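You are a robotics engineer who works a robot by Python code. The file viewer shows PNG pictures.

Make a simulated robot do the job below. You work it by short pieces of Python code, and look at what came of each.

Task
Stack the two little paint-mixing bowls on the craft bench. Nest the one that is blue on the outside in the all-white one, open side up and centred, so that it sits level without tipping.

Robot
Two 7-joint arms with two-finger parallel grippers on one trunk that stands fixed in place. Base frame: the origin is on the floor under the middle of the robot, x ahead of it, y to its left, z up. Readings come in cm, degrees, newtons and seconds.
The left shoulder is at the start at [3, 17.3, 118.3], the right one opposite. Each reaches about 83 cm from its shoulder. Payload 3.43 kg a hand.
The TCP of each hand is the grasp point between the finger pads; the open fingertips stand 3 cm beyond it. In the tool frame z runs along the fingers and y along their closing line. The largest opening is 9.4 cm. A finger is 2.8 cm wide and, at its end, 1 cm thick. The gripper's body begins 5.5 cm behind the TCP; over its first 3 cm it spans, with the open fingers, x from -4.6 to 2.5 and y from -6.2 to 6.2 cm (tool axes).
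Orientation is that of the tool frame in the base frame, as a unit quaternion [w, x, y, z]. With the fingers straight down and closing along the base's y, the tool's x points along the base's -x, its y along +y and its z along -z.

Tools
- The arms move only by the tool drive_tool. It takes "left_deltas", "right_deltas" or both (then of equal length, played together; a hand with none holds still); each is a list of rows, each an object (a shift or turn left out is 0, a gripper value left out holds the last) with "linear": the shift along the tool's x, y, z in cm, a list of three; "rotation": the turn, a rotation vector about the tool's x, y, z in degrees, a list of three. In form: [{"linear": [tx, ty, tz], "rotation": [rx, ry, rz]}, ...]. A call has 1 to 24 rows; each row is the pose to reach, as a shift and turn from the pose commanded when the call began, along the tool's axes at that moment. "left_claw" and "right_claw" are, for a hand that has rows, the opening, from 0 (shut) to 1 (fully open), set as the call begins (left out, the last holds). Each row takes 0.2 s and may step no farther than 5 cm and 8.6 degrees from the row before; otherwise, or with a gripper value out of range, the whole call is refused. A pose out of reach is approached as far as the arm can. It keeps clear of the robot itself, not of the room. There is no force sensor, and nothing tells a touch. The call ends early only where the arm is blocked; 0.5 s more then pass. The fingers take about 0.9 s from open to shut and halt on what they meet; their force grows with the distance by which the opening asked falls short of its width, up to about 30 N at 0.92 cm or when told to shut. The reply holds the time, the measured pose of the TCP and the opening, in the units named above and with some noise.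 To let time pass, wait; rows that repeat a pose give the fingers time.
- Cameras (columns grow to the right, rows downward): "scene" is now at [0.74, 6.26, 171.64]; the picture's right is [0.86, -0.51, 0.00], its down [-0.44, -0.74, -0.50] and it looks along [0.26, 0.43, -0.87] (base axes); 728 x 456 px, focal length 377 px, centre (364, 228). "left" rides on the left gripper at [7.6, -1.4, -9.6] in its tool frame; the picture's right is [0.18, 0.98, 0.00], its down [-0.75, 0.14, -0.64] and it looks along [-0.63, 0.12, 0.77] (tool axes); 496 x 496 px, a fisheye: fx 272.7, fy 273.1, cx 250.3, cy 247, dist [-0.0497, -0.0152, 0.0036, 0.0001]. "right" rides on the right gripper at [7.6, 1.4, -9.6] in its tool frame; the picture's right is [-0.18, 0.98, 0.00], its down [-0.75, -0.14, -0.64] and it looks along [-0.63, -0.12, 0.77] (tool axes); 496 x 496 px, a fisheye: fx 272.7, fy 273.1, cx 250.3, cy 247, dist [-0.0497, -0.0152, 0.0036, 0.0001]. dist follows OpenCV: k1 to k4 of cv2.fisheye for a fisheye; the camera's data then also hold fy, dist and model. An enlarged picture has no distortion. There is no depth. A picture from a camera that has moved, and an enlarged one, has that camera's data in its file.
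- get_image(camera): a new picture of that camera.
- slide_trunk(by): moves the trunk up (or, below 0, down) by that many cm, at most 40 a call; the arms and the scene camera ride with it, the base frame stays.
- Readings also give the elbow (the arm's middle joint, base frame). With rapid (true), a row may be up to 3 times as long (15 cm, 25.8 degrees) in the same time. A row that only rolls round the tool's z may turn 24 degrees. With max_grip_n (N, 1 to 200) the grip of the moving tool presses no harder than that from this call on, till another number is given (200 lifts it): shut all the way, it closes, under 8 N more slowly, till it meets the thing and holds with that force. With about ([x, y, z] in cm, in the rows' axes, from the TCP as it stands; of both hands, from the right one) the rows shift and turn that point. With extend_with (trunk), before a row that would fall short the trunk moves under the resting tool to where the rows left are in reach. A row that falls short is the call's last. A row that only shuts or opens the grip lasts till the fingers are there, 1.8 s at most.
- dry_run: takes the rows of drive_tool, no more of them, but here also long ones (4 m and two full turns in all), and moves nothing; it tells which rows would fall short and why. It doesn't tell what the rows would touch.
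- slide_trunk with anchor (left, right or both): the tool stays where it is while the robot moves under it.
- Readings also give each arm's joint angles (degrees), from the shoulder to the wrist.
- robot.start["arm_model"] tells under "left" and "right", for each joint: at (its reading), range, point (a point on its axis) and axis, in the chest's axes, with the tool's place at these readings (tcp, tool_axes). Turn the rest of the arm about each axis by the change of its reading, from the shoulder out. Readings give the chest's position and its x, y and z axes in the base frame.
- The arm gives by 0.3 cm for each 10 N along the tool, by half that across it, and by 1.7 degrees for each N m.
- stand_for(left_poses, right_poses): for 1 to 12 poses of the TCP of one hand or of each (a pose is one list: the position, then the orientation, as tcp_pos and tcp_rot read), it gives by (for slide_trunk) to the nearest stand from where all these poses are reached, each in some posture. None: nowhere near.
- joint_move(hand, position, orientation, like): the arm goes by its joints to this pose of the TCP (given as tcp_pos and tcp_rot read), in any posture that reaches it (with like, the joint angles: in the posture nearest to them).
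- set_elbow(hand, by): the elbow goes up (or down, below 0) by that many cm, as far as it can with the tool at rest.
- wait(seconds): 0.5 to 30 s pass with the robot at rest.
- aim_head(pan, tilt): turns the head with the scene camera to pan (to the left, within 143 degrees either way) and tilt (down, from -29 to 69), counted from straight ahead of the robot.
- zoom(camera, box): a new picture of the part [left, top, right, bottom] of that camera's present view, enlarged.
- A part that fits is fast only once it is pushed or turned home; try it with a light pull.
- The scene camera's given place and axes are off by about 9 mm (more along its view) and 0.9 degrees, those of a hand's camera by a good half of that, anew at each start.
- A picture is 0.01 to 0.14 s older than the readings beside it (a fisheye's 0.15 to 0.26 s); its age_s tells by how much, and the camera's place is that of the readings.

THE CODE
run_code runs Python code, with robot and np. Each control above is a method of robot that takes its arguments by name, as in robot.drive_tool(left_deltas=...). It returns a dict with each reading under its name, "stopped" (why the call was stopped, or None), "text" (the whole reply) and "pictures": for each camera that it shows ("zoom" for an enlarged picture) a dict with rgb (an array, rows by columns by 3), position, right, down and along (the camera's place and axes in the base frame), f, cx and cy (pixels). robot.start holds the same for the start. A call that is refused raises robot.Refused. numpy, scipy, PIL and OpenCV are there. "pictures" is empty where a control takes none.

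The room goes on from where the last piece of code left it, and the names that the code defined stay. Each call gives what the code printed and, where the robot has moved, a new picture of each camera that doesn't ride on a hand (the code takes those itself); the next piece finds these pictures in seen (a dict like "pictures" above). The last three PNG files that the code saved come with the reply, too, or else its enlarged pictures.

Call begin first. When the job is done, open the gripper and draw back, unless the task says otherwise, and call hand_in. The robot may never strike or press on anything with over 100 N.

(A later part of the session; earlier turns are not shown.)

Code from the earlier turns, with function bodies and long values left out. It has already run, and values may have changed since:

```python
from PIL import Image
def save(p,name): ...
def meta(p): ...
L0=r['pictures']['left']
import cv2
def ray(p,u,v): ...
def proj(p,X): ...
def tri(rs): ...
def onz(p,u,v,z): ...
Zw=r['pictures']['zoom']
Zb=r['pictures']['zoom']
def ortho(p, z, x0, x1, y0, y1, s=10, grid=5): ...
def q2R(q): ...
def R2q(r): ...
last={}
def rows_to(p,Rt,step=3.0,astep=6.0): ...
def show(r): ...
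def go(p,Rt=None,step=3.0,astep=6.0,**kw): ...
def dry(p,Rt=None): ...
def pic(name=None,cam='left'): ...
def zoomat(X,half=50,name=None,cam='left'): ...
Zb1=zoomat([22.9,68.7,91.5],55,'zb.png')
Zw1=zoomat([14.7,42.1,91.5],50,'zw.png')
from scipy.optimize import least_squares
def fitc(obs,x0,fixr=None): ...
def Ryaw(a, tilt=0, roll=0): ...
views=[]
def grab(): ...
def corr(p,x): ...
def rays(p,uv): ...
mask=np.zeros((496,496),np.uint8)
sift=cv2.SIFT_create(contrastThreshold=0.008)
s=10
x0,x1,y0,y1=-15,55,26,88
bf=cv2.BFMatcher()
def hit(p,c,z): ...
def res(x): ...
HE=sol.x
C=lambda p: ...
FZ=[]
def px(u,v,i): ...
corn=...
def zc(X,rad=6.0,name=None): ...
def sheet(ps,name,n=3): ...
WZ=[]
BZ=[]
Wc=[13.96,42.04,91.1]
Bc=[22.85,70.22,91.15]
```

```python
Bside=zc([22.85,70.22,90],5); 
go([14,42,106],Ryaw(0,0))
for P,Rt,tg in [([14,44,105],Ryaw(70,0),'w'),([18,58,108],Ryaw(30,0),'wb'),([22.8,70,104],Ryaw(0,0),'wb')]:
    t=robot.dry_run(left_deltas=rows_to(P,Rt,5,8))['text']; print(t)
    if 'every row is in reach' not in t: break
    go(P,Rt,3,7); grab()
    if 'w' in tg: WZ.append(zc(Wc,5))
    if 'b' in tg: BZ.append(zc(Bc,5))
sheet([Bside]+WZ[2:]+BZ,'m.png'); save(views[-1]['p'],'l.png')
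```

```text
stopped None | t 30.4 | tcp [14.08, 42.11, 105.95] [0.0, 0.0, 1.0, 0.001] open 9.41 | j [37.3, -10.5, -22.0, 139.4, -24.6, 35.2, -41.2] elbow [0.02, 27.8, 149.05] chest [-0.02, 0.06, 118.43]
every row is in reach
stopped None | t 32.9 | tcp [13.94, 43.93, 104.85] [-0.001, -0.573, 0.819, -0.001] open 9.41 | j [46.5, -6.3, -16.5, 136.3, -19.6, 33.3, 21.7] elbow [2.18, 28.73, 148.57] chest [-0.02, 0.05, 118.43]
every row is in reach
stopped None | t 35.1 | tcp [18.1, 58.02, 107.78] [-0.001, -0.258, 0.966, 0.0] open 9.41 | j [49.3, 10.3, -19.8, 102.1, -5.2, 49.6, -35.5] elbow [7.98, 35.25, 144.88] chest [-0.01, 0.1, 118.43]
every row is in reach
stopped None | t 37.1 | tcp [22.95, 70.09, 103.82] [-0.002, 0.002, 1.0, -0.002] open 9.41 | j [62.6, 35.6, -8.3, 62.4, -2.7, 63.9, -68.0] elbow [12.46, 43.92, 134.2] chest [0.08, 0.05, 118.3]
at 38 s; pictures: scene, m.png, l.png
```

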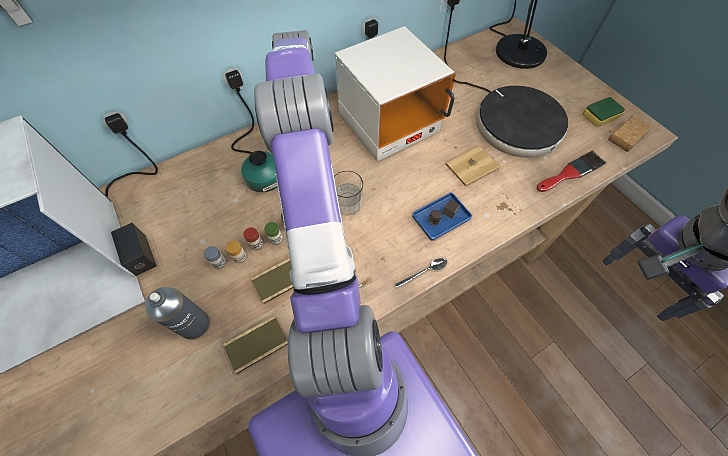

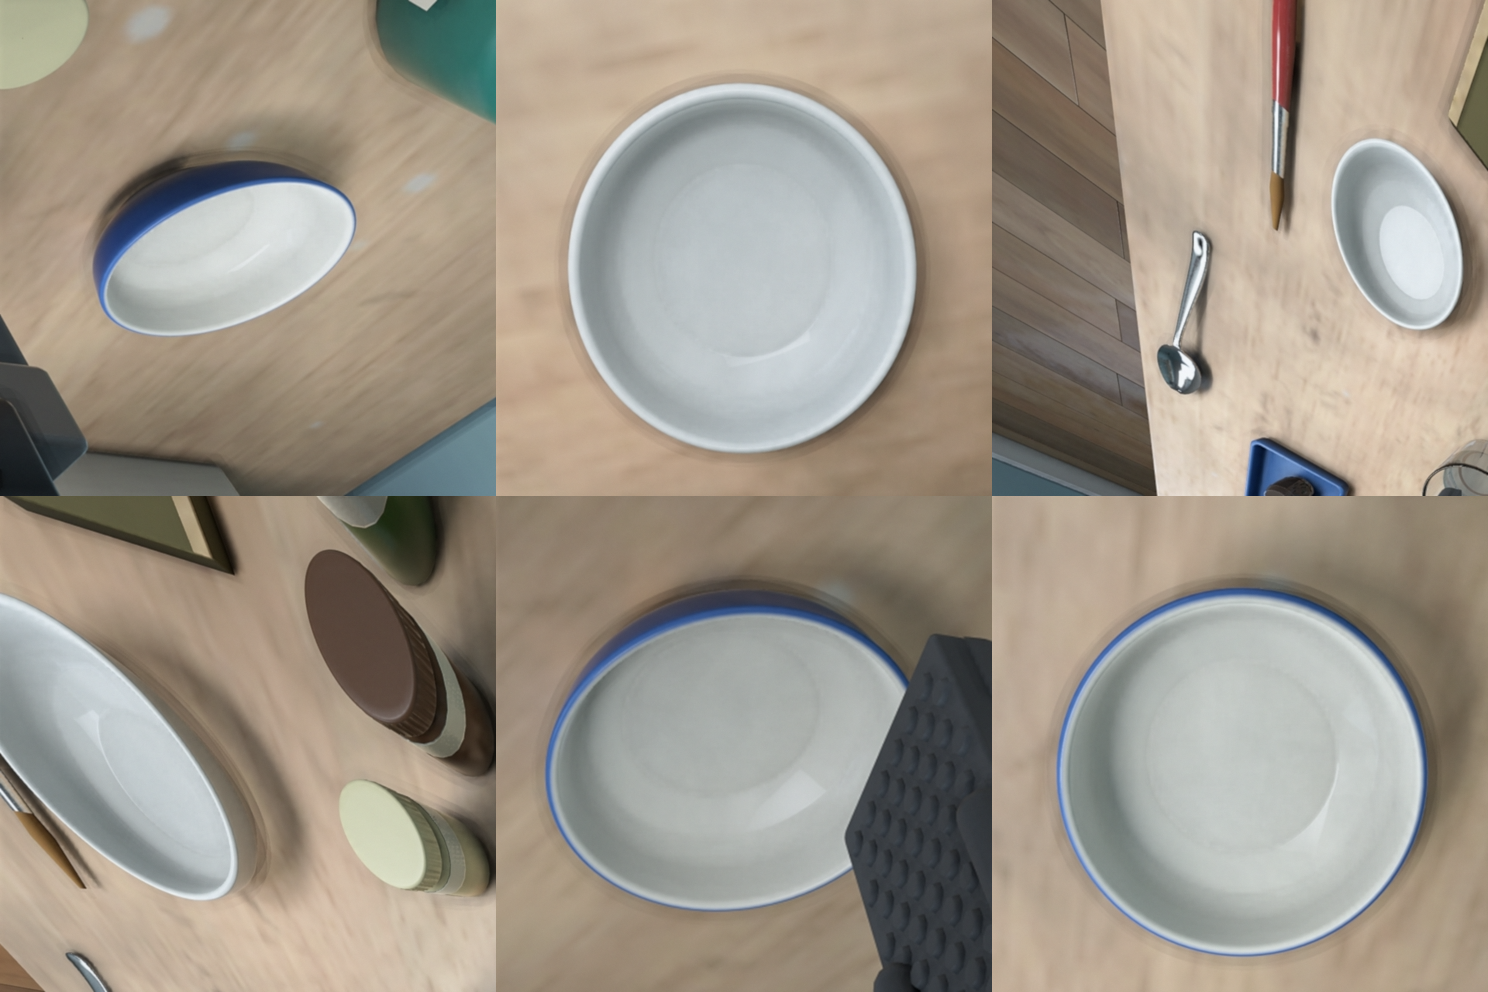

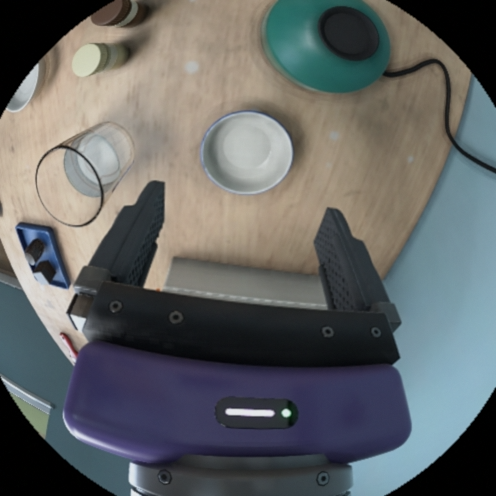

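```python
allp=[L0]+[v['p'] for v in views]
F=[]
for p in allp:
    q=C(p)
    im=ortho(q,88.1,x0,x1,y0,y1,s,0); pm=dict(q); pm['rgb']=np.dstack([mask]*3); m=(ortho(pm,88.1,x0,x1,y0,y1,s,0)[:,:,0]>200).astype(np.uint8)*255
    m=cv2.erode(m,np.ones((9,9),np.uint8))
    k,d=sift.detectAndCompute(cv2.cvtColor(im,cv2.COLOR_RGB2GRAY),m)
    xy=np.array([[x0+a.pt[0]/s,y1-a.pt[1]/s,88.1] for a in k]); F.append((xy,proj(q,xy),d,np.array([a.size for a in k])))
M=[]
for i in range(len(allp)):
    for j in range(i+1,len(allp)):
        mm=[a for a,b in bf.knnMatch(F[i][2],F[j][2],k=2) if a.distance<0.75*b.distance and np.linalg.norm(F[i][0][a.queryIdx]-F[j][0][a.trainIdx])<0.7 and F[i][3][a.queryIdx]<15]
        if len(mm)>3: M.append((i,j,rays(allp[i],F[i][1][[a.queryIdx for a in mm]]),rays(allp[j],F[j][1][[a.trainIdx for a in mm]])))
sol=least_squares(res,HE,loss='cauchy',f_scale=0.08); print(sol.x.round(3),np.median(abs(sol.fun)))
# with per-view pose noise
N=len(allp)
def res2(x):
    P=[corr(corr(p,x),x[7+6*i:13+6*i]) for i,p in enumerate(allp)]
    e=np.concatenate([(hit(P[i],a,x[6])-hit(P[j],b,x[6]))[:,:2].ravel() for i,j,a,b in M])/0.08
    e=np.sign(e)*np.sqrt(np.log1p(e**2))*0.5
    return np.r_[e,(x[7:].reshape(-1,6)/np.array([.05,.05,.05,.1,.1,.1])).ravel()]
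s2=least_squares(res2,np.r_[sol.x,np.zeros(6*N)],max_nfev=15); print(s2.x[:7].round(3), np.sqrt(np.diag(np.linalg.inv(s2.jac.T@s2.jac)))[:7].round(3)); print(s2.x[7:].reshape(-1,6).round(2))
for nm,h in(('a',sol.x),('b',s2.x)):
  for k,(sg,pts) in corn.items():
    rs=[]
    for i,pt in enumerate(pts):
        if pt is None: continue
        z,t,q,o=FZ[i]; Rt=q2R(q); O,d=ray(corr(z,h),*px(*pt,i)); O=Rt.inv().apply(O-t); d=Rt.inv().apply(d); O[1]-=sg*o/2; rs.append((O,d))
    if len(rs)>1: X,e=tri(rs); print(nm,k,X.round(2),np.round(e,3))
```

```text
[ 3.7100e-01  7.8000e-02 -1.3930e+00  2.0500e-01  2.2200e-01  2.8900e-01
  8.8124e+01] 0.0858878800666929
[ 3.8100e-01 -2.5000e-02 -1.2120e+00  9.5000e-02  1.8000e-01  3.9200e-01
  8.8049e+01] [0.028 0.06  0.098 0.038 0.06  0.082 0.113]
[[-0.04 -0.03 -0.09  0.01  0.11  0.02]
 [-0.1   0.02  0.06 -0.08  0.02 -0.04]
 [-0.01 -0.02 -0.05  0.04 -0.07  0.  ]
 [ 0.02  0.   -0.01 -0.03 -0.1  -0.07]
 [-0.02  0.02  0.02 -0.08 -0.05  0.02]
 [ 0.09  0.05 -0.02 -0.05  0.04  0.03]
 [-0.02  0.03 -0.05 -0.02  0.04 -0.02]
 [ 0.01 -0.06  0.02  0.13  0.05  0.05]
 [-0.01 -0.01  0.06 -0.03 -0.03 -0.04]
 [ 0.05  0.1  -0.05 -0.04  0.07  0.02]
 [ 0.03 -0.05  0.11  0.01  0.04  0.03]
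 [ 0.04  0.   -0.02  0.03 -0.01  0.  ]
 [-0.04 -0.05  0.02  0.09 -0.1  -0.01]]
a L+ [1.42 0.2  2.7 ] [0.01  0.017 0.008]
a R+ [1.33 0.42 2.86] [0.006 0.01  0.005]
a R- [-1.28  0.35  2.62] [0.052 0.052]
b L+ [1.36 0.21 2.9 ] [0.014 0.017 0.008]
b R+ [1.26 0.44 3.05] [0.003 0.01  0.009]
b R- [-1.36  0.36  2.81] [0.049 0.049]
at 38 s; pictures: none, as the robot has not moved
```

```python
HE=s2.x[:7].copy()
from scipy.ndimage import map_coordinates, gaussian_filter
def edges(p,c,kind='rb',w=0.45,n=72):
    im=gaussian_filter(p['rgb'].astype(float),(0.8,0.8,0))
    ch=(im[...,0]-im[...,2])/(im.sum(2)+1)*3
    out=[]
    for a in np.linspace(0,2*np.pi,n,endpoint=False):
        rr=np.linspace(c[3]-w,c[3]+w,91); X=np.stack([c[0]+rr*np.cos(a),c[1]+rr*np.sin(a),np.full(91,c[2])],1); uv=proj(p,X)
        if uv.min()<2 or uv[:,0].max()>p['rgb'].shape[1]-3 or uv[:,1].max()>p['rgb'].shape[0]-3: continue
        v=map_coordinates(ch,[uv[:,1],uv[:,0]],order=1); g=np.gradient(gaussian_filter(v,1.5)); i=np.argmax(g)
        if 2<i<88 and v[-1]>0.12: 
            # skip near side when the outer wall shows
            d=np.array(p['position'])-X[i]; el=np.degrees(np.arctan2(d[0]*np.cos(a)+d[1]*np.sin(a),d[2]))
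            if el<12: out.append(uv[i])
    return out
def fitc(obs,x0):
    def res(x):
        return np.concatenate([np.linalg.norm(hit(p,rays(p,pts),x[2])[:,:2]-x[:2],axis=1)-x[3] for p,pts in obs if len(pts)])
    s=least_squares(res,x0,loss='soft_l1',f_scale=0.04); return np.round(s.x,2),np.round(np.median(abs(s.fun)),3)
def rimfit(ps,c):
    c=np.array(c,float)
    for it in range(3):
        obs=[(C(p),edges(C(p),c)) for p in ps]; c,e=fitc(obs,c)
    print(c,e,[len(o[1]) for o in obs])
    for p,pts in obs:
        if len(pts)>20:
            X=hit(p,rays(p,pts),c[2])[:,:2]; s_=least_squares(lambda x:np.linalg.norm(X-x[:2],axis=1)-x[2],[c[0],c[1],c[3]],loss='soft_l1',f_scale=0.04); print('   ',s_.x.round(2))
    return c
Wf=rimfit([Zw,Zw1]+WZ,[13.96,42.04,91.1,4.22])
Bf=rimfit([Zb,Zb1,Bside]+BZ,[22.85,70.22,91.15,4.22])
```

```text
[14.08 42.06 90.97  4.25] 0.039 [66, 49, 72, 72, 72, 63, 22]
    [14.19 42.07  4.24]
    [13.98 42.11  4.27]
    [14.04 42.1   4.25]
    [14.02 41.96  4.22]
    [14.08 42.05  4.26]
    [14.11 42.06  4.25]
    [14.18 42.05  4.25]
[23.09 70.28 90.81  4.27] 0.044 [37, 72, 42, 30, 72]
    [23.2  70.26  4.27]
    [22.98 70.32  4.27]
    [23.08 70.3   4.24]
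    [23.09 70.32  4.27]
    [23.15 70.25  4.28]
at 38 s; pictures: none, as the robot has not moved
```

```python
print('white floor',fitc([(C(Zw),[(293,240),(249,288),(315,362),(357,314)]),(C(Zw1),[(377,306),(361,326),(400,377),(417,355)]),(C(WZ[0]),[(193,310),(302,310),(245,240),(248,378)]),(C(WZ[1]),[(171,268),(326,262),(250,189),(248,345)]),(C(WZ[2]),[(155,260),(335,262),(246,163),(246,358)]),(C(WZ[3]),[(388,235),(408,206),(452,270),(430,298)])],[14,42,89,2.2]))
print('blue floor',fitc([(C(Zb),[(205,210),(258,250),(140,270),(190,307)]),(C(Zb1),[(258,230),(313,287),(196,295),(250,351)]),(C(BZ[1]),[(152,260),(346,260),(250,162),(250,355)]),(C(BZ[0]),[(126,225),(323,200),(215,296)])],[23,70,89,2.2]))
for p in (Bside,BZ[0],Zb):
    q=C(p); im=gaussian_filter(p['rgb'].astype(float),(0.8,0.8,0)); blue=((im[...,2]-im[...,0])/(im.sum(2)+1)*3>0.08).astype(np.uint8)
    n,lab,st,ce=cv2.connectedComponentsWithStats(blue); u,v=proj(q,Bf[:3])[0]
    o=np.array(q['position']); dirn=(o-Bf[:3])[:2]; a0=np.arctan2(dirn[1],dirn[0])
    out=[]
    a=a0+np.linspace(-1.2,1.2,41)
    # largest blue part
    uv=proj(q,[Bf[0]+4.25*np.cos(a0),Bf[1]+4.25*np.sin(a0),Bf[2]-0.2])[0]; l=lab[int(uv[1]),int(uv[0])]
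    pts=np.argwhere(lab==l)[:,::-1]; hull=cv2.convexHull(pts.astype(np.int32))
    for dz in np.arange(0,2.9,0.25):
        for r_ in np.arange(4.6,1,-0.02):
            uv=proj(q,np.stack([Bf[0]+r_*np.cos(a),Bf[1]+r_*np.sin(a),np.full(41,Bf[2]-dz)],1))
            if all(cv2.pointPolygonTest(hull,(float(x),float(y)),False)>=0 for x,y in uv): break
        out.append((float(dz),round(float(r_),2)))
    print(np.degrees(np.arctan2(o[2]-Bf[2],np.linalg.norm(dirn))).round(),out)
Image.fromarray(np.concatenate([ortho(C(WZ[2]),91.0,9,19,37,47,60,1),ortho(C(BZ[1]),90.9,18,28,65,75,60,1)],1)).save('o.png')
```

```text
white floor (array([14.05, 42.05, 88.87,  2.3 ]), np.float64(0.047))
blue floor (array([23.1 , 70.28, 88.58,  2.34]), np.float64(0.032))
32.0 [(0.0, 4.3), (0.25, 4.22), (0.5, 4.14), (0.75, 4.04), (1.0, 3.94), (1.25, 3.84), (1.5, 3.74), (1.75, 3.5), (2.0, 3.2), (2.25, 2.92), (2.5, 2.6), (2.75, 2.28)]
53.0 [(0.0, 4.26), (0.25, 4.2), (0.5, 4.12), (0.75, 4.04), (1.0, 3.94), (1.25, 3.82), (1.5, 3.68), (1.75, 3.52), (2.0, 3.38), (2.25, 3.22), (2.5, 3.08), (2.75, 2.92)]
55.0 [(0.0, 4.14), (0.25, 4.1), (0.5, 4.02), (0.75, 3.94), (1.0, 3.84), (1.25, 3.72), (1.5, 3.58), (1.75, 3.42), (2.0, 3.28), (2.25, 3.14), (2.5, 3.0), (2.75, 2.86)]
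at 38 s; pictures: o.png
```

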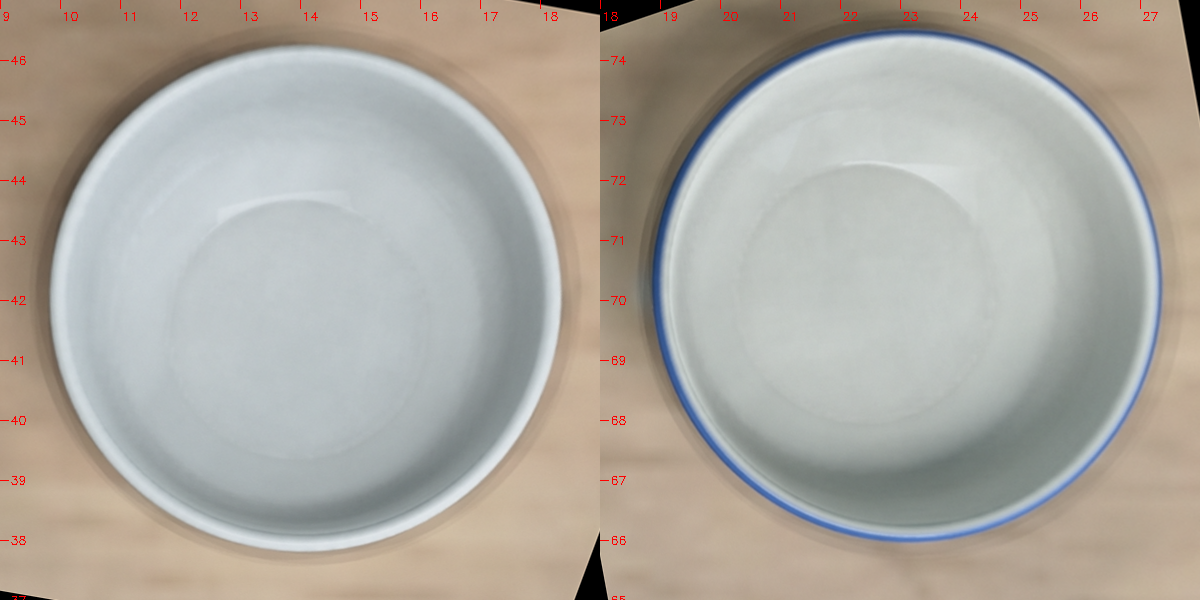

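```python
def intool(p,r,c):
    Rt=q2R(r['left_tcp_rot']); return Rt.inv().apply(np.array(c[:3])-np.array(r['left_tcp_pos']))
def look(name='z.png',box=[130,110,370,350]):
    r=robot.wait(seconds=0.5); z=robot.zoom(camera='left',box=box)['pictures']['zoom']
    Image.fromarray(cv2.resize(z['rgb'].astype(np.uint8),None,fx=2,fy=2,interpolation=cv2.INTER_CUBIC)).save(name); return r,z
dry([23.05,69.95,93.1])
go([23.05,69.95,98],step=2); r,z98=look('z1.png')
go([23.05,69.95,95.2],step=1); r,z95=look('z2.png'); show(r)
c=rimfit([BZ[1],z98,z95],Bf); print(intool(None,r,c))
```

```text
every row is in reach
stopped None | t 38.9 | tcp [23.13, 69.93, 98.0] [0.0, 0.001, 1.0, 0.0] open 9.41 | j [63.4, 40.8, -8.1, 63.9, -2.3, 57.0, -67.8] elbow [13.39, 45.01, 131.67] chest [0.07, 0.02, 118.3]
stopped None | t 40.4 | tcp [23.15, 69.97, 95.11] [0.0, 0.002, 1.0, 0.0] open 9.41 | j [64.0, 43.8, -8.0, 63.6, -2.1, 54.2, -68.0] elbow [13.6, 45.71, 130.19] chest [0.07, 0.03, 118.3]
stopped None | t 40.9 | tcp [23.14, 69.94, 95.1] [0.0, 0.002, 1.0, 0.0] open 9.41 | j [64.0, 43.8, -8.0, 63.7, -2.1, 54.2, -67.9] elbow [13.6, 45.71, 130.19] chest [0.07, 0.03, 118.3]
[23.26 70.25 90.5   4.35] 0.023 [72, 64, 61]
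    [23.27 70.27  4.33]
    [23.27 70.19  4.36]
    [23.21 70.29  4.38]
[-0.11875904  0.31047752  4.6       ]
at 41 s; pictures: scene, z1.png, z2.png
```

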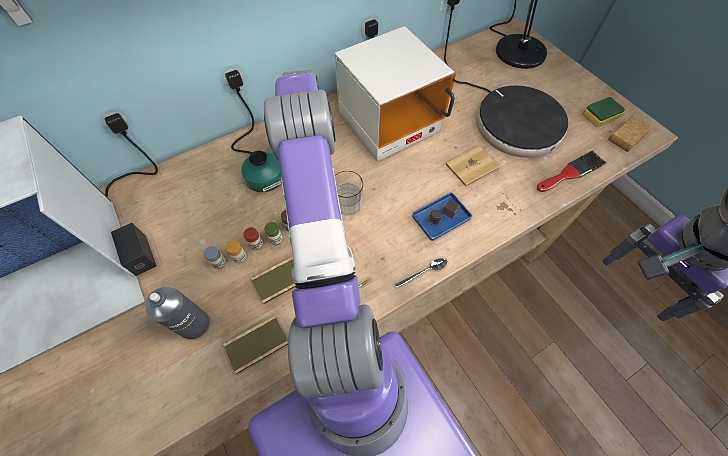

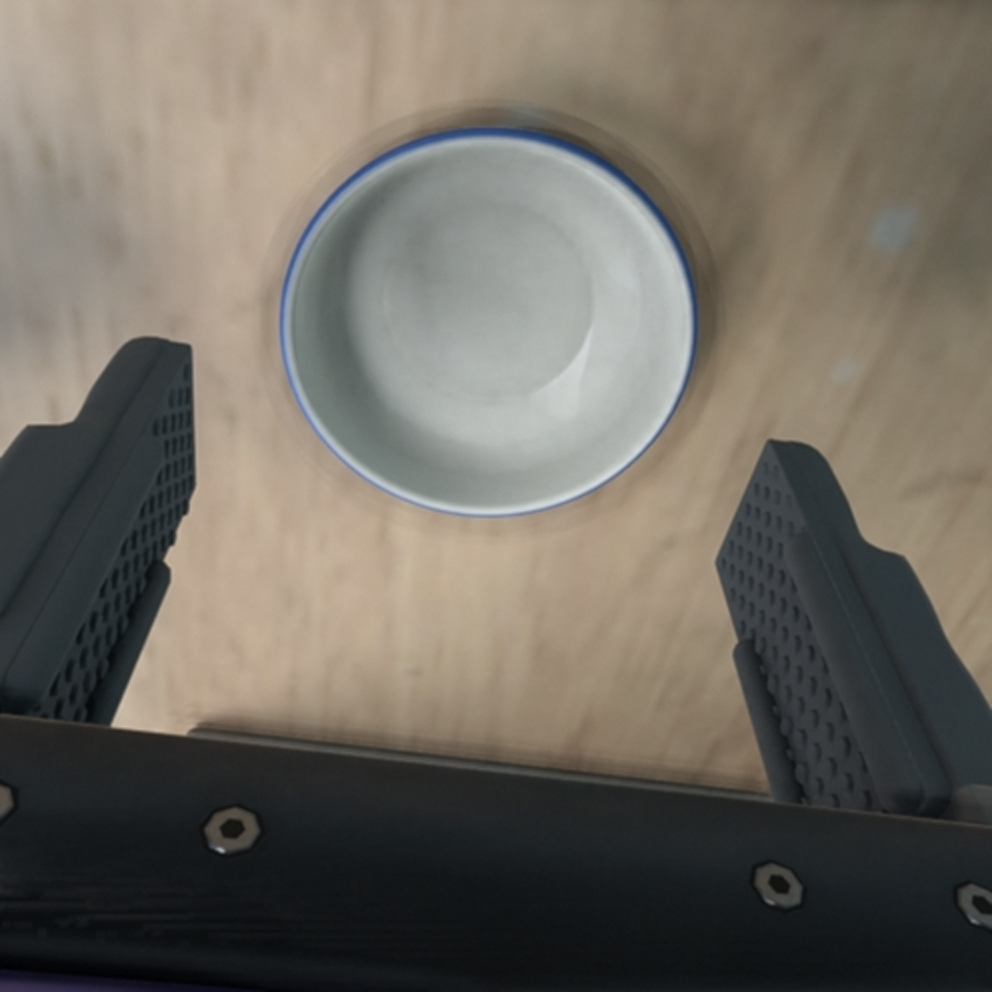

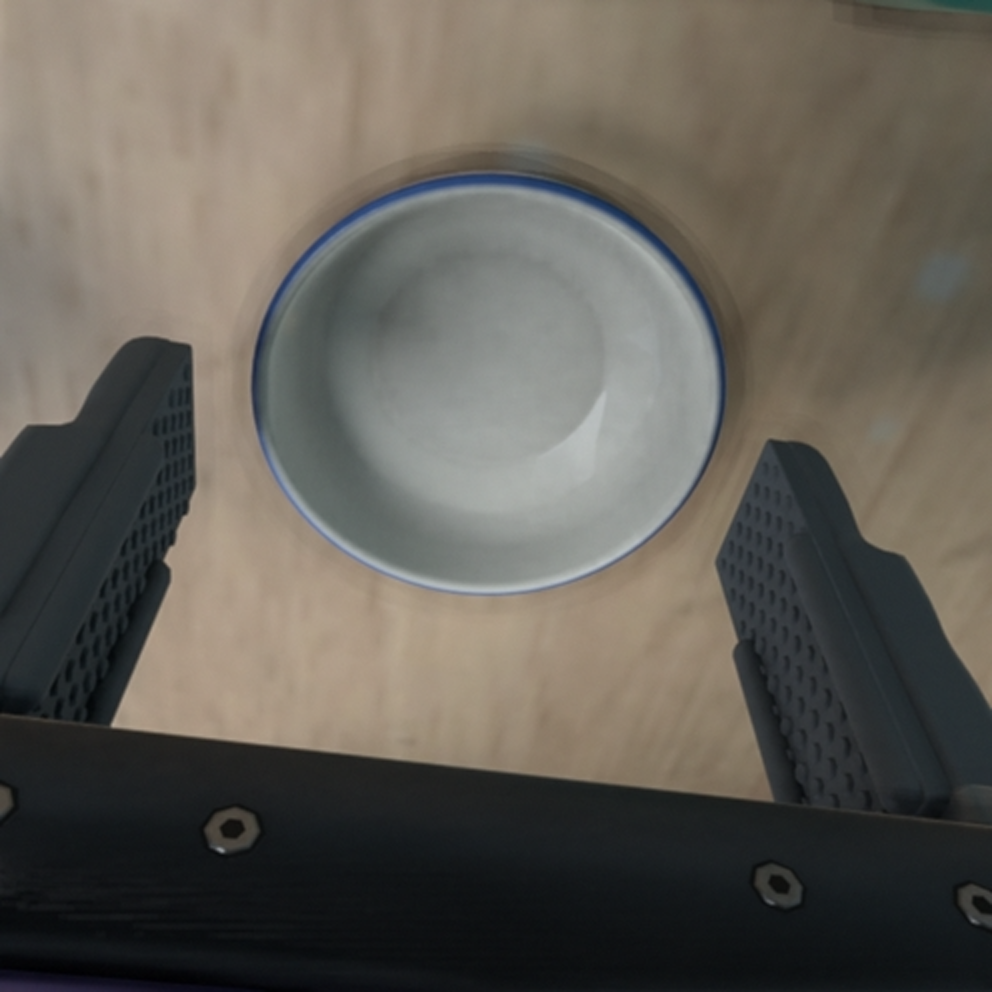

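```python
def single(z,r,c,rad,fixr=True):
    q=C(z); c=np.array([c[0],c[1],c[2],rad],float)
    for it in range(3):
        pts=edges(q,c); cc=rays(q,pts)
        s_=least_squares(lambda x:np.linalg.norm(hit(q,cc,x[2])[:,:2]-x[:2],axis=1)-rad,c[:3],loss='cauchy',f_scale=0.03); c[:3]=s_.x
    print('r',rad,'world',c[:3].round(2),'tool',intool(None,r,c).round(2),len(pts),np.median(abs(s_.fun)).round(3)); return c
for rad in (4.2,4.26,4.35): single(z95,r,Bf,rad)
go([23.05,69.95,93.1],step=0.5); r,z93=look('z2.png'); show(r)
for rad in (4.2,4.26,4.35): single(z93,r,Bf,rad)
```

```text
r 4.2 world [22.86 70.24 91.11] tool [0.28 0.29 3.99] 61 0.012
r 4.26 world [22.98 70.26 90.9 ] tool [0.16 0.31 4.2 ] 61 0.011
r 4.35 world [23.15 70.29 90.59] tool [-0.01  0.35  4.51] 61 0.012
stopped None | t 42.2 | tcp [23.22, 69.9, 92.94] [0.0, 0.002, 1.0, 0.0] open 9.41 | j [64.4, 46.2, -7.8, 63.2, -1.9, 52.3, -68.0] elbow [14.01, 46.14, 128.83] chest [0.07, 0.03, 118.3]
stopped None | t 42.7 | tcp [23.21, 69.89, 92.94] [0.0, 0.002, 1.0, 0.0] open 9.41 | j [64.4, 46.1, -7.8, 63.2, -1.9, 52.3, -68.0] elbow [13.67, 46.05, 128.91] chest [0.07, 0.03, 118.3]
r 4.2 world [22.93 70.32 91.01] tool [0.28 0.43 1.93] 50 0.013
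r 4.26 world [23.05 70.34 90.83] tool [0.16 0.45 2.11] 49 0.012
r 4.35 world [23.23 70.37 90.56] tool [-0.01  0.48  2.38] 49 0.013
at 43 s; pictures: scene, z2.png
```

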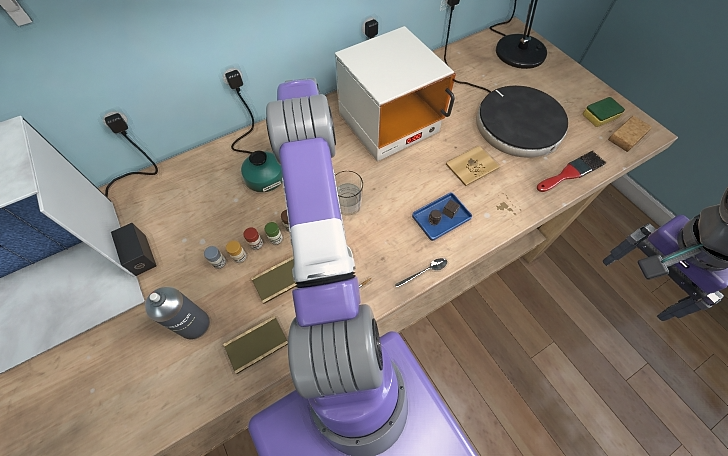

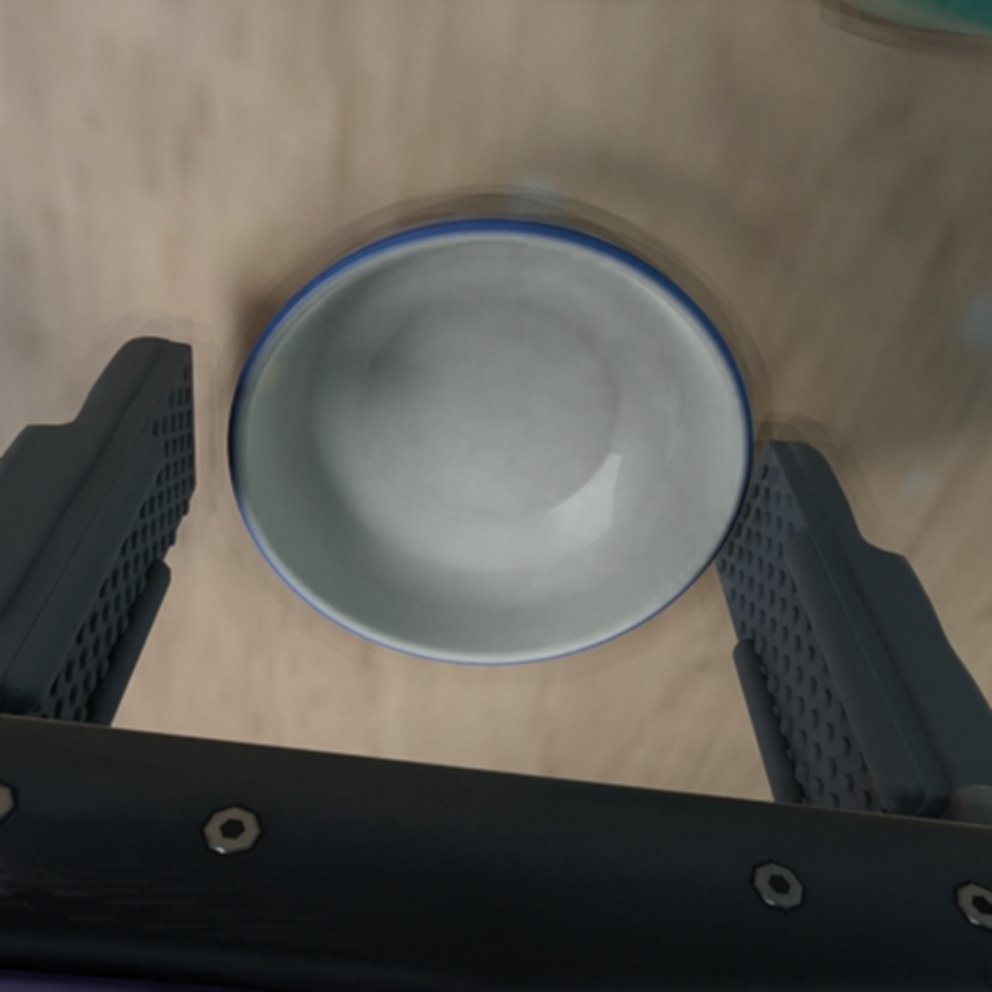

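```python
go([23.0,70.05,93.15],step=0.5)
r=robot.drive_tool(left_deltas=[{}],left_claw=0.0,max_grip_n=10); show(r)
r,zg=look('z2.png'); show(r)
for rad in (4.2,4.26,4.35): single(zg,r,Bf,rad)
```

```text
stopped None | t 43.2 | tcp [23.04, 70.01, 93.09] [0.0, 0.002, 1.0, 0.0] open 9.41 | j [64.5, 46.0, -7.8, 63.1, -1.9, 52.5, -68.1] elbow [13.48, 46.38, 129.05] chest [0.07, 0.03, 118.3]
stopped None | t 44.7 | tcp [23.04, 70.0, 93.1] [0.0, 0.002, 1.0, 0.0] open 8.43 | j [64.5, 46.0, -7.8, 63.1, -1.9, 52.5, -68.1] elbow [13.48, 46.38, 129.05] chest [0.07, 0.03, 118.3]
stopped None | t 45.2 | tcp [23.04, 70.0, 93.1] [0.0, 0.002, 1.0, 0.0] open 8.43 | j [64.5, 46.0, -7.8, 63.2, -1.9, 52.4, -68.1] elbow [13.48, 46.38, 129.05] chest [0.07, 0.03, 118.3]
r 4.2 world [22.86 70.06 91.04] tool [0.18 0.06 2.06] 40 0.012
r 4.26 world [22.98 70.08 90.86] tool [0.06 0.08 2.24] 40 0.01
r 4.35 world [23.16 70.11 90.59] tool [-0.11  0.11  2.51] 40 0.01
at 45 s; pictures: scene, z2.png
```

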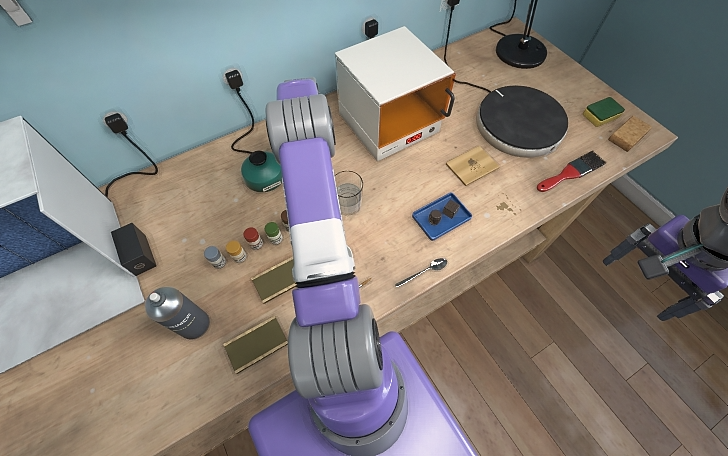

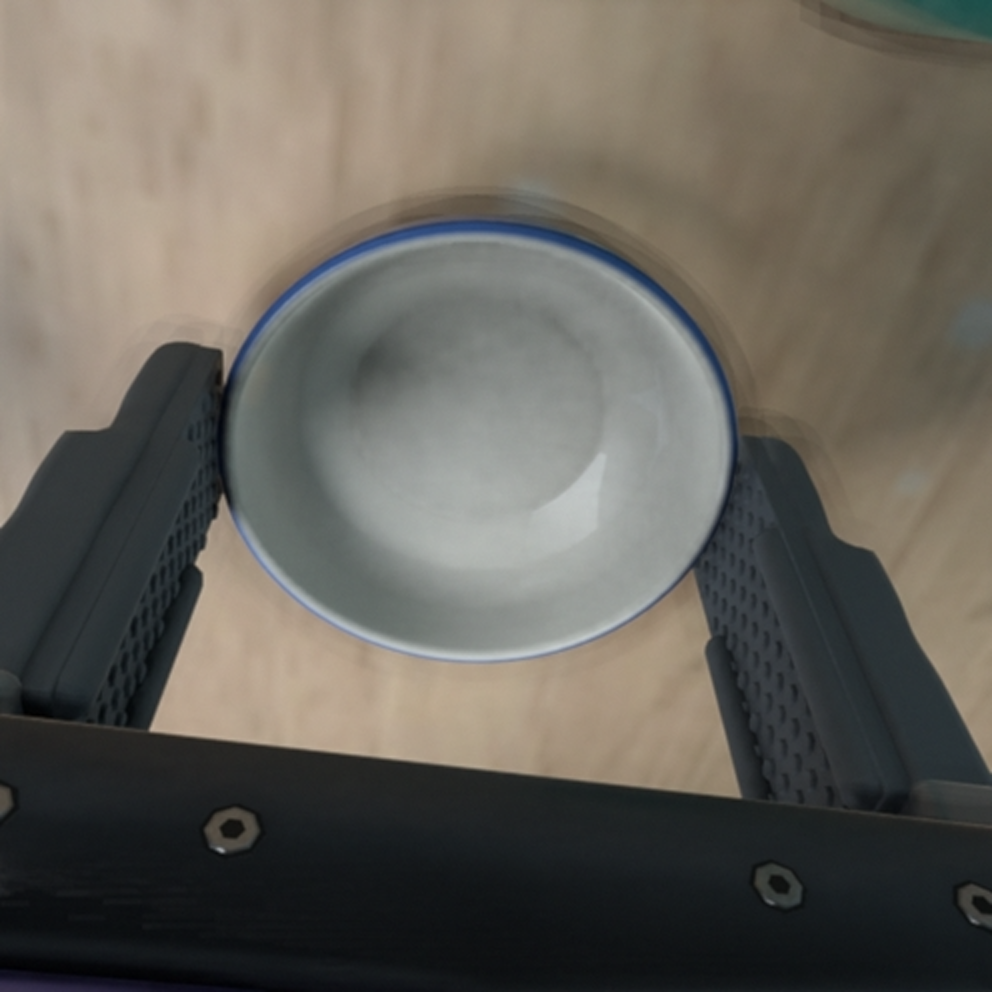

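```python
go([23.0,70.05,94.7],step=0.4)
r,zl=look('z2.png'); show(r)
c=single(zl,r,[23,70.1,92.4],4.26)
def tiltfit(obs,c,rad=None):
    # circle in 3D with tilt
    def res(x):
        n=np.array([np.tan(np.radians(x[3])),np.tan(np.radians(x[4])),1]); n/=np.linalg.norm(n); out=[]
        for q,pts in obs:
            if len(pts)==0: continue
            d=rays(q,pts)@np.array([q['right'],q['down'],q['along']]); o=np.array(q['position'])
            X=o+d*(((x[:3]-o)@n)/(d@n))[:,None]; out.append(np.linalg.norm(X-x[:3],axis=1)-(rad or x[5]))
        return np.concatenate(out)
    s_=least_squares(res,np.r_[c[:3],0,0,4.26],loss='cauchy',f_scale=0.03); return s_.x.round(2),np.median(abs(s_.fun)).round(3)
print(tiltfit([(C(zl),edges(C(zl),c))],c,4.26))
cg=np.array([22.98,70.08,90.86,4.26]); print(tiltfit([(C(zg),edges(C(zg),cg))],cg,4.26))
```

```text
stopped None | t 46.3 | tcp [23.09, 70.15, 94.76] [0.0, 0.002, 1.0, 0.0] open 8.51 | j [64.3, 44.4, -7.9, 63.4, -2.0, 53.7, -68.2] elbow [13.46, 45.84, 129.73] chest [0.06, 0.01, 118.3]
stopped None | t 46.9 | tcp [23.1, 70.14, 94.71] [0.0, 0.002, 1.0, 0.0] open 8.49 | j [64.3, 44.5, -7.9, 63.4, -2.0, 53.7, -68.2] elbow [13.46, 45.46, 129.76] chest [0.07, 0.03, 118.3]
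r 4.26 world [22.75 70.12 92.4 ] tool [ 0.35 -0.02  2.31] 43 0.163
(array([ 22.53,  70.22,  91.12, -41.08,  -2.5 ,   4.26]), np.float64(0.07))
(array([22.98, 70.1 , 90.86,  0.15,  0.6 ,  4.26]), np.float64(0.004))
at 47 s; pictures: scene, z2.png
```

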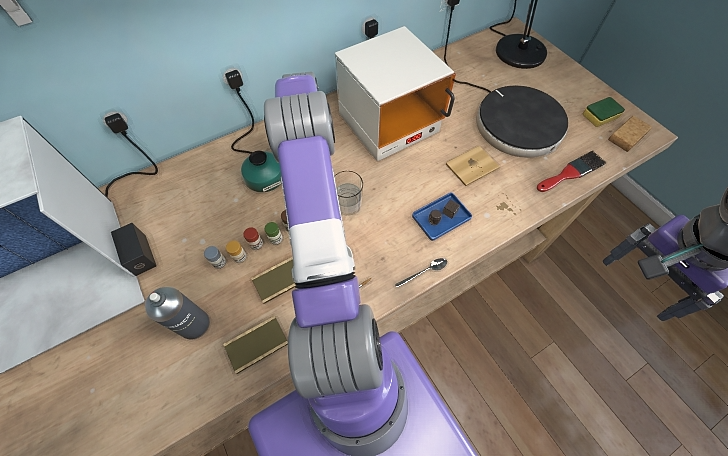

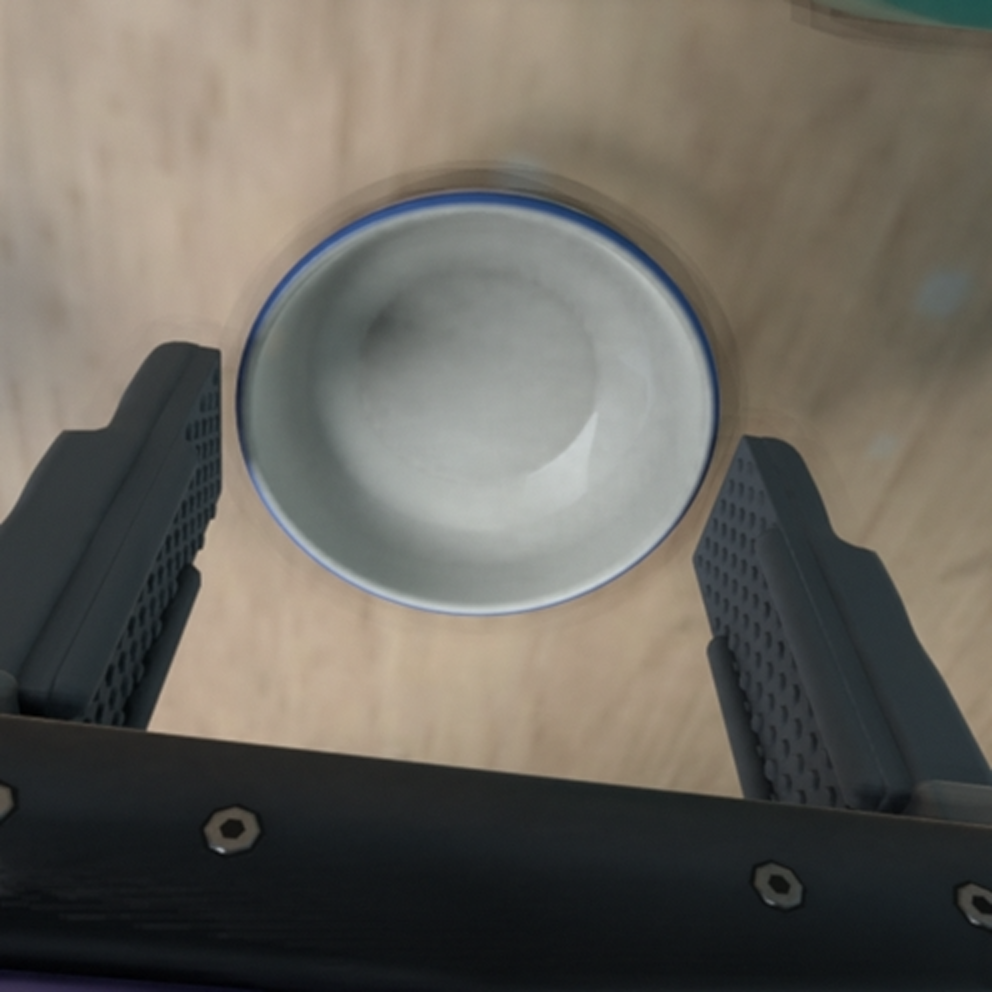

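```python
c=single(zl,r,[23,70.1,90.9],4.26); print(tiltfit([(C(zl),edges(C(zl),c))],c,4.26))
print(last['r']['text'])
for i in range(3):
    r=robot.wait(seconds=0.5); show(r)
r,zl2=look('z2.png'); show(r); c=single(zl2,r,[23,70.1,90.9],4.26)
pic('l.png')
```

```text
r 4.26 world [22.98 70.17 90.82] tool [0.12 0.03 3.89] 48 0.01
(array([22.98, 70.19, 90.84,  0.37,  0.8 ,  4.26]), np.float64(0.004))
clock: 46.3
left_tcp_pos: [23.09, 70.15, 94.76]
left_tcp_rot: [0.0, 0.002, 1.0, 0.0]
left_opening: 8.51
left_joint angles: [64.3, 44.4, -7.9, 63.4, -2.0, 53.7, -68.2]
left_elbow: [13.46, 45.84, 129.73]
right_tcp_pos: [48.05, 2.17, 118.51]
right_tcp_rot: [0.001, 0.001, 1.0, 0.001]
right_opening: 9.39
right_joint angles: [-31.4, 39.9, -3.2, 76.2, -16.1, 74.4, 34.6]
right_elbow: [23.26, -13.99, 143.74]
left joints allow a turn about the tool's z of: [120.0, -270.0]
trunk travel left (down, up): [-30.0, 11.0]
chest position: [0.06, 0.01, 118.3]
chest axes: [[1.0, 0.0, 0.0001], [0.0, 1.0, 0.0001], [-0.0001, -0.0001, 1.0]]
head pan, tilt: [59.2, 60.1]
stopped None | t 49.4 | tcp [23.1, 70.15, 94.81] [0.0, 0.002, 1.0, 0.0] open 4.81 | j [64.3, 44.4, -7.9, 63.4, -2.0, 53.8, -68.1] elbow [13.42, 45.83, 129.7] chest [0.07, 0.03, 118.3]
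stopped None | t 50.0 | tcp [23.1, 70.15, 94.81] [0.0, 0.002, 1.0, 0.0] open 3.89 | j [64.3, 44.4, -7.9, 63.4, -2.0, 53.8, -68.1] elbow [13.42, 45.83, 129.7] chest [0.07, 0.03, 118.3]
stopped None | t 50.5 | tcp [23.1, 70.15, 94.81] [0.0, 0.002, 1.0, 0.0] open 3.35 | j [64.3, 44.4, -7.9, 63.4, -2.0, 53.8, -68.1] elbow [13.42, 45.83, 129.7] chest [0.07, 0.03, 118.3]
stopped None | t 51.0 | tcp [23.1, 70.15, 94.81] [0.0, 0.002, 1.0, 0.0] open 2.42 | j [64.3, 44.4, -7.9, 63.4, -2.0, 53.8, -68.2] elbow [13.42, 45.83, 129.7] chest [0.07, 0.03, 118.3]
r 4.26 world [23.11 70.15 90.83] tool [-0.01  0.    3.98] 41 0.009
at 52 s; pictures: scene, z2.png, l.png
```

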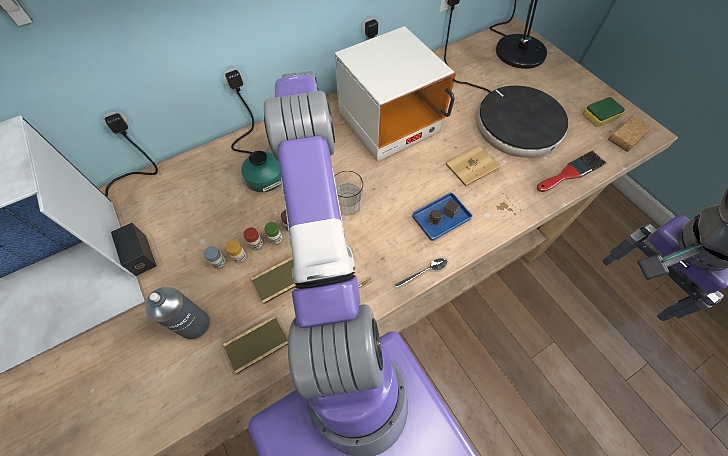

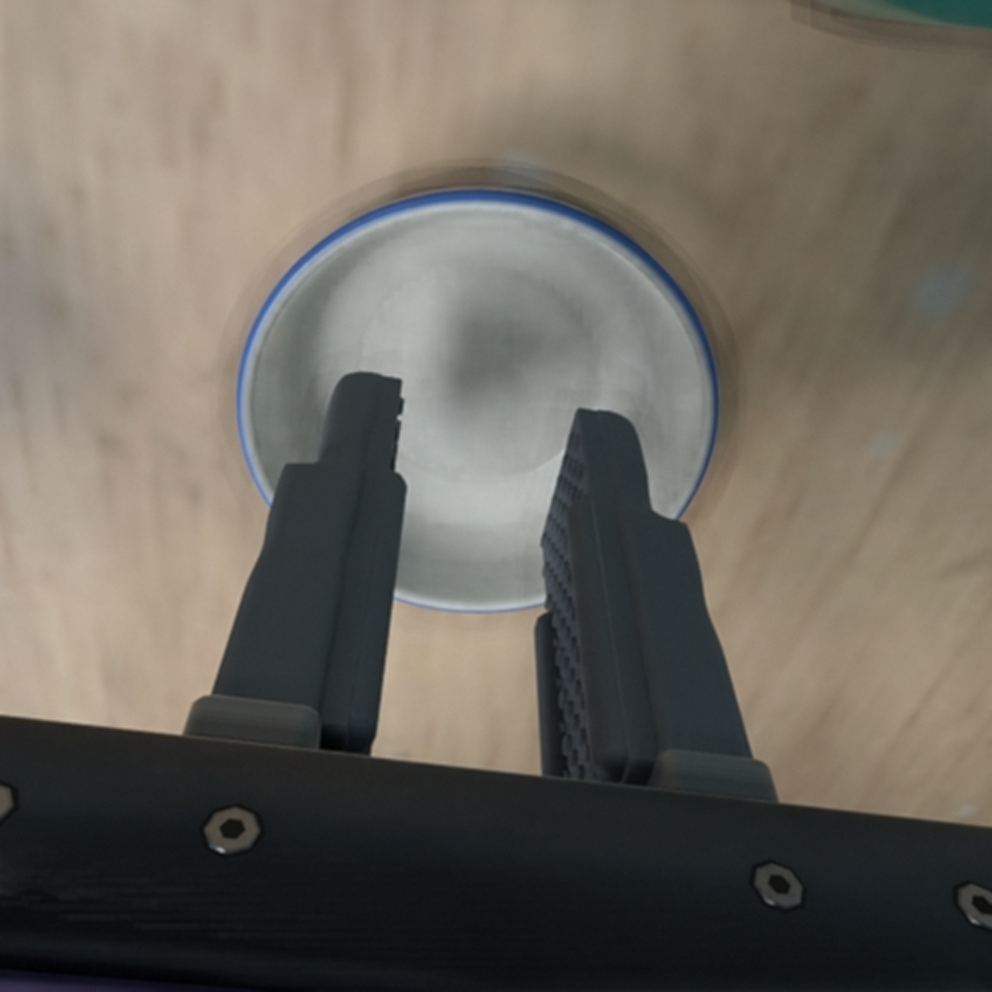

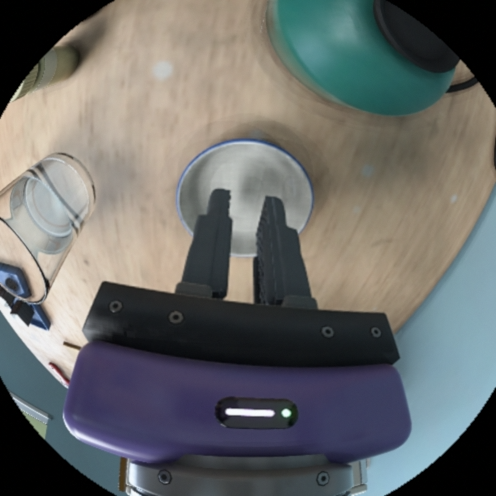

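```python
r=robot.drive_tool(left_deltas=[{}],left_claw=1.0,max_grip_n=200); show(r)
r,z=look('z1.png'); show(r); c=single(z,r,[23,70.1,90.9],4.26)
assert r['left_opening']>9.3
go([c[0],c[1]-0.1,93.05],step=0.4)
r,z=look('z1.png'); show(r); c=single(z,r,[23,70.1,90.9],4.26)
r=robot.drive_tool(left_deltas=[{}],left_claw=7.9/9.4); show(r)
for i in range(3):
    r=robot.wait(seconds=0.5); show(r)
r=robot.drive_tool(left_deltas=[{},{},{}]); show(r)
r,zg=look('z2.png'); show(r); c=single(zg,r,[23,70.1,90.9],4.26)
```

```text
stopped None | t 53.7 | tcp [23.1, 70.15, 94.81] [0.0, 0.002, 1.0, 0.0] open 9.37 | j [64.3, 44.4, -7.9, 63.4, -2.0, 53.8, -68.1] elbow [13.42, 45.83, 129.7] chest [0.07, 0.03, 118.3]
stopped None | t 54.2 | tcp [23.1, 70.15, 94.81] [0.0, 0.002, 1.0, 0.0] open 9.37 | j [64.3, 44.4, -7.9, 63.4, -2.0, 53.8, -68.1] elbow [13.42, 45.83, 129.7] chest [0.07, 0.03, 118.3]
r 4.26 world [23.14 70.16 90.79] tool [-0.04  0.01  4.02] 59 0.011
stopped None | t 55.6 | tcp [23.14, 70.01, 93.06] [0.0, 0.002, 1.0, 0.0] open 9.37 | j [64.5, 46.3, -7.8, 62.7, -1.9, 52.5, -68.1] elbow [13.51, 46.12, 128.97] chest [0.06, 0.03, 118.3]
stopped None | t 56.1 | tcp [23.15, 70.01, 93.07] [0.0, 0.002, 1.0, 0.0] open 9.37 | j [64.5, 46.3, -7.8, 62.7, -1.9, 52.5, -68.1] elbow [13.79, 46.19, 128.89] chest [0.07, 0.03, 118.3]
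r 4.26 world [22.99 70.17 90.94] tool [0.16 0.16 2.13] 46 0.011
stopped None | t 56.8 | tcp [23.15, 70.01, 93.07] [0.0, 0.002, 1.0, 0.0] open 8.4 | j [64.5, 46.3, -7.8, 62.7, -1.9, 52.5, -68.1] elbow [13.79, 46.19, 128.89] chest [0.07, 0.03, 118.3]
stopped None | t 57.3 | tcp [23.15, 70.01, 93.07] [0.0, 0.002, 1.0, 0.0] open 8.39 | j [64.5, 46.3, -7.8, 62.8, -1.9, 52.5, -68.1] elbow [14.08, 46.16, 128.95] chest [0.07, 0.03, 118.3]
stopped None | t 57.8 | tcp [23.15, 70.01, 93.07] [0.0, 0.002, 1.0, 0.0] open 8.39 | j [64.5, 46.3, -7.8, 62.7, -1.9, 52.5, -68.1] elbow [14.08, 46.16, 128.95] chest [0.07, 0.03, 118.3]
stopped None | t 58.4 | tcp [23.15, 70.01, 93.07] [0.0, 0.002, 1.0, 0.0] open 8.39 | j [64.5, 46.3, -7.8, 62.7, -1.9, 52.5, -68.1] elbow [14.08, 46.16, 128.95] chest [0.07, 0.03, 118.3]
stopped None | t 59.0 | tcp [23.15, 70.01, 93.07] [0.0, 0.002, 1.0, 0.0] open 8.39 | j [64.5, 46.3, -7.8, 62.7, -1.9, 52.5, -68.1] elbow [14.08, 46.16, 128.95] chest [0.07, 0.03, 118.3]
stopped None | t 59.5 | tcp [23.15, 70.01, 93.07] [0.0, 0.002, 1.0, 0.0] open 8.39 | j [64.5, 46.3, -7.8, 62.7, -1.9, 52.5, -68.1] elbow [14.08, 46.16, 128.95] chest [0.07, 0.03, 118.3]
r 4.26 world [22.98 70.15 90.94] tool [0.17 0.14 2.13] 40 0.011
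at 60 s; pictures: scene, z1.png, z2.png
```

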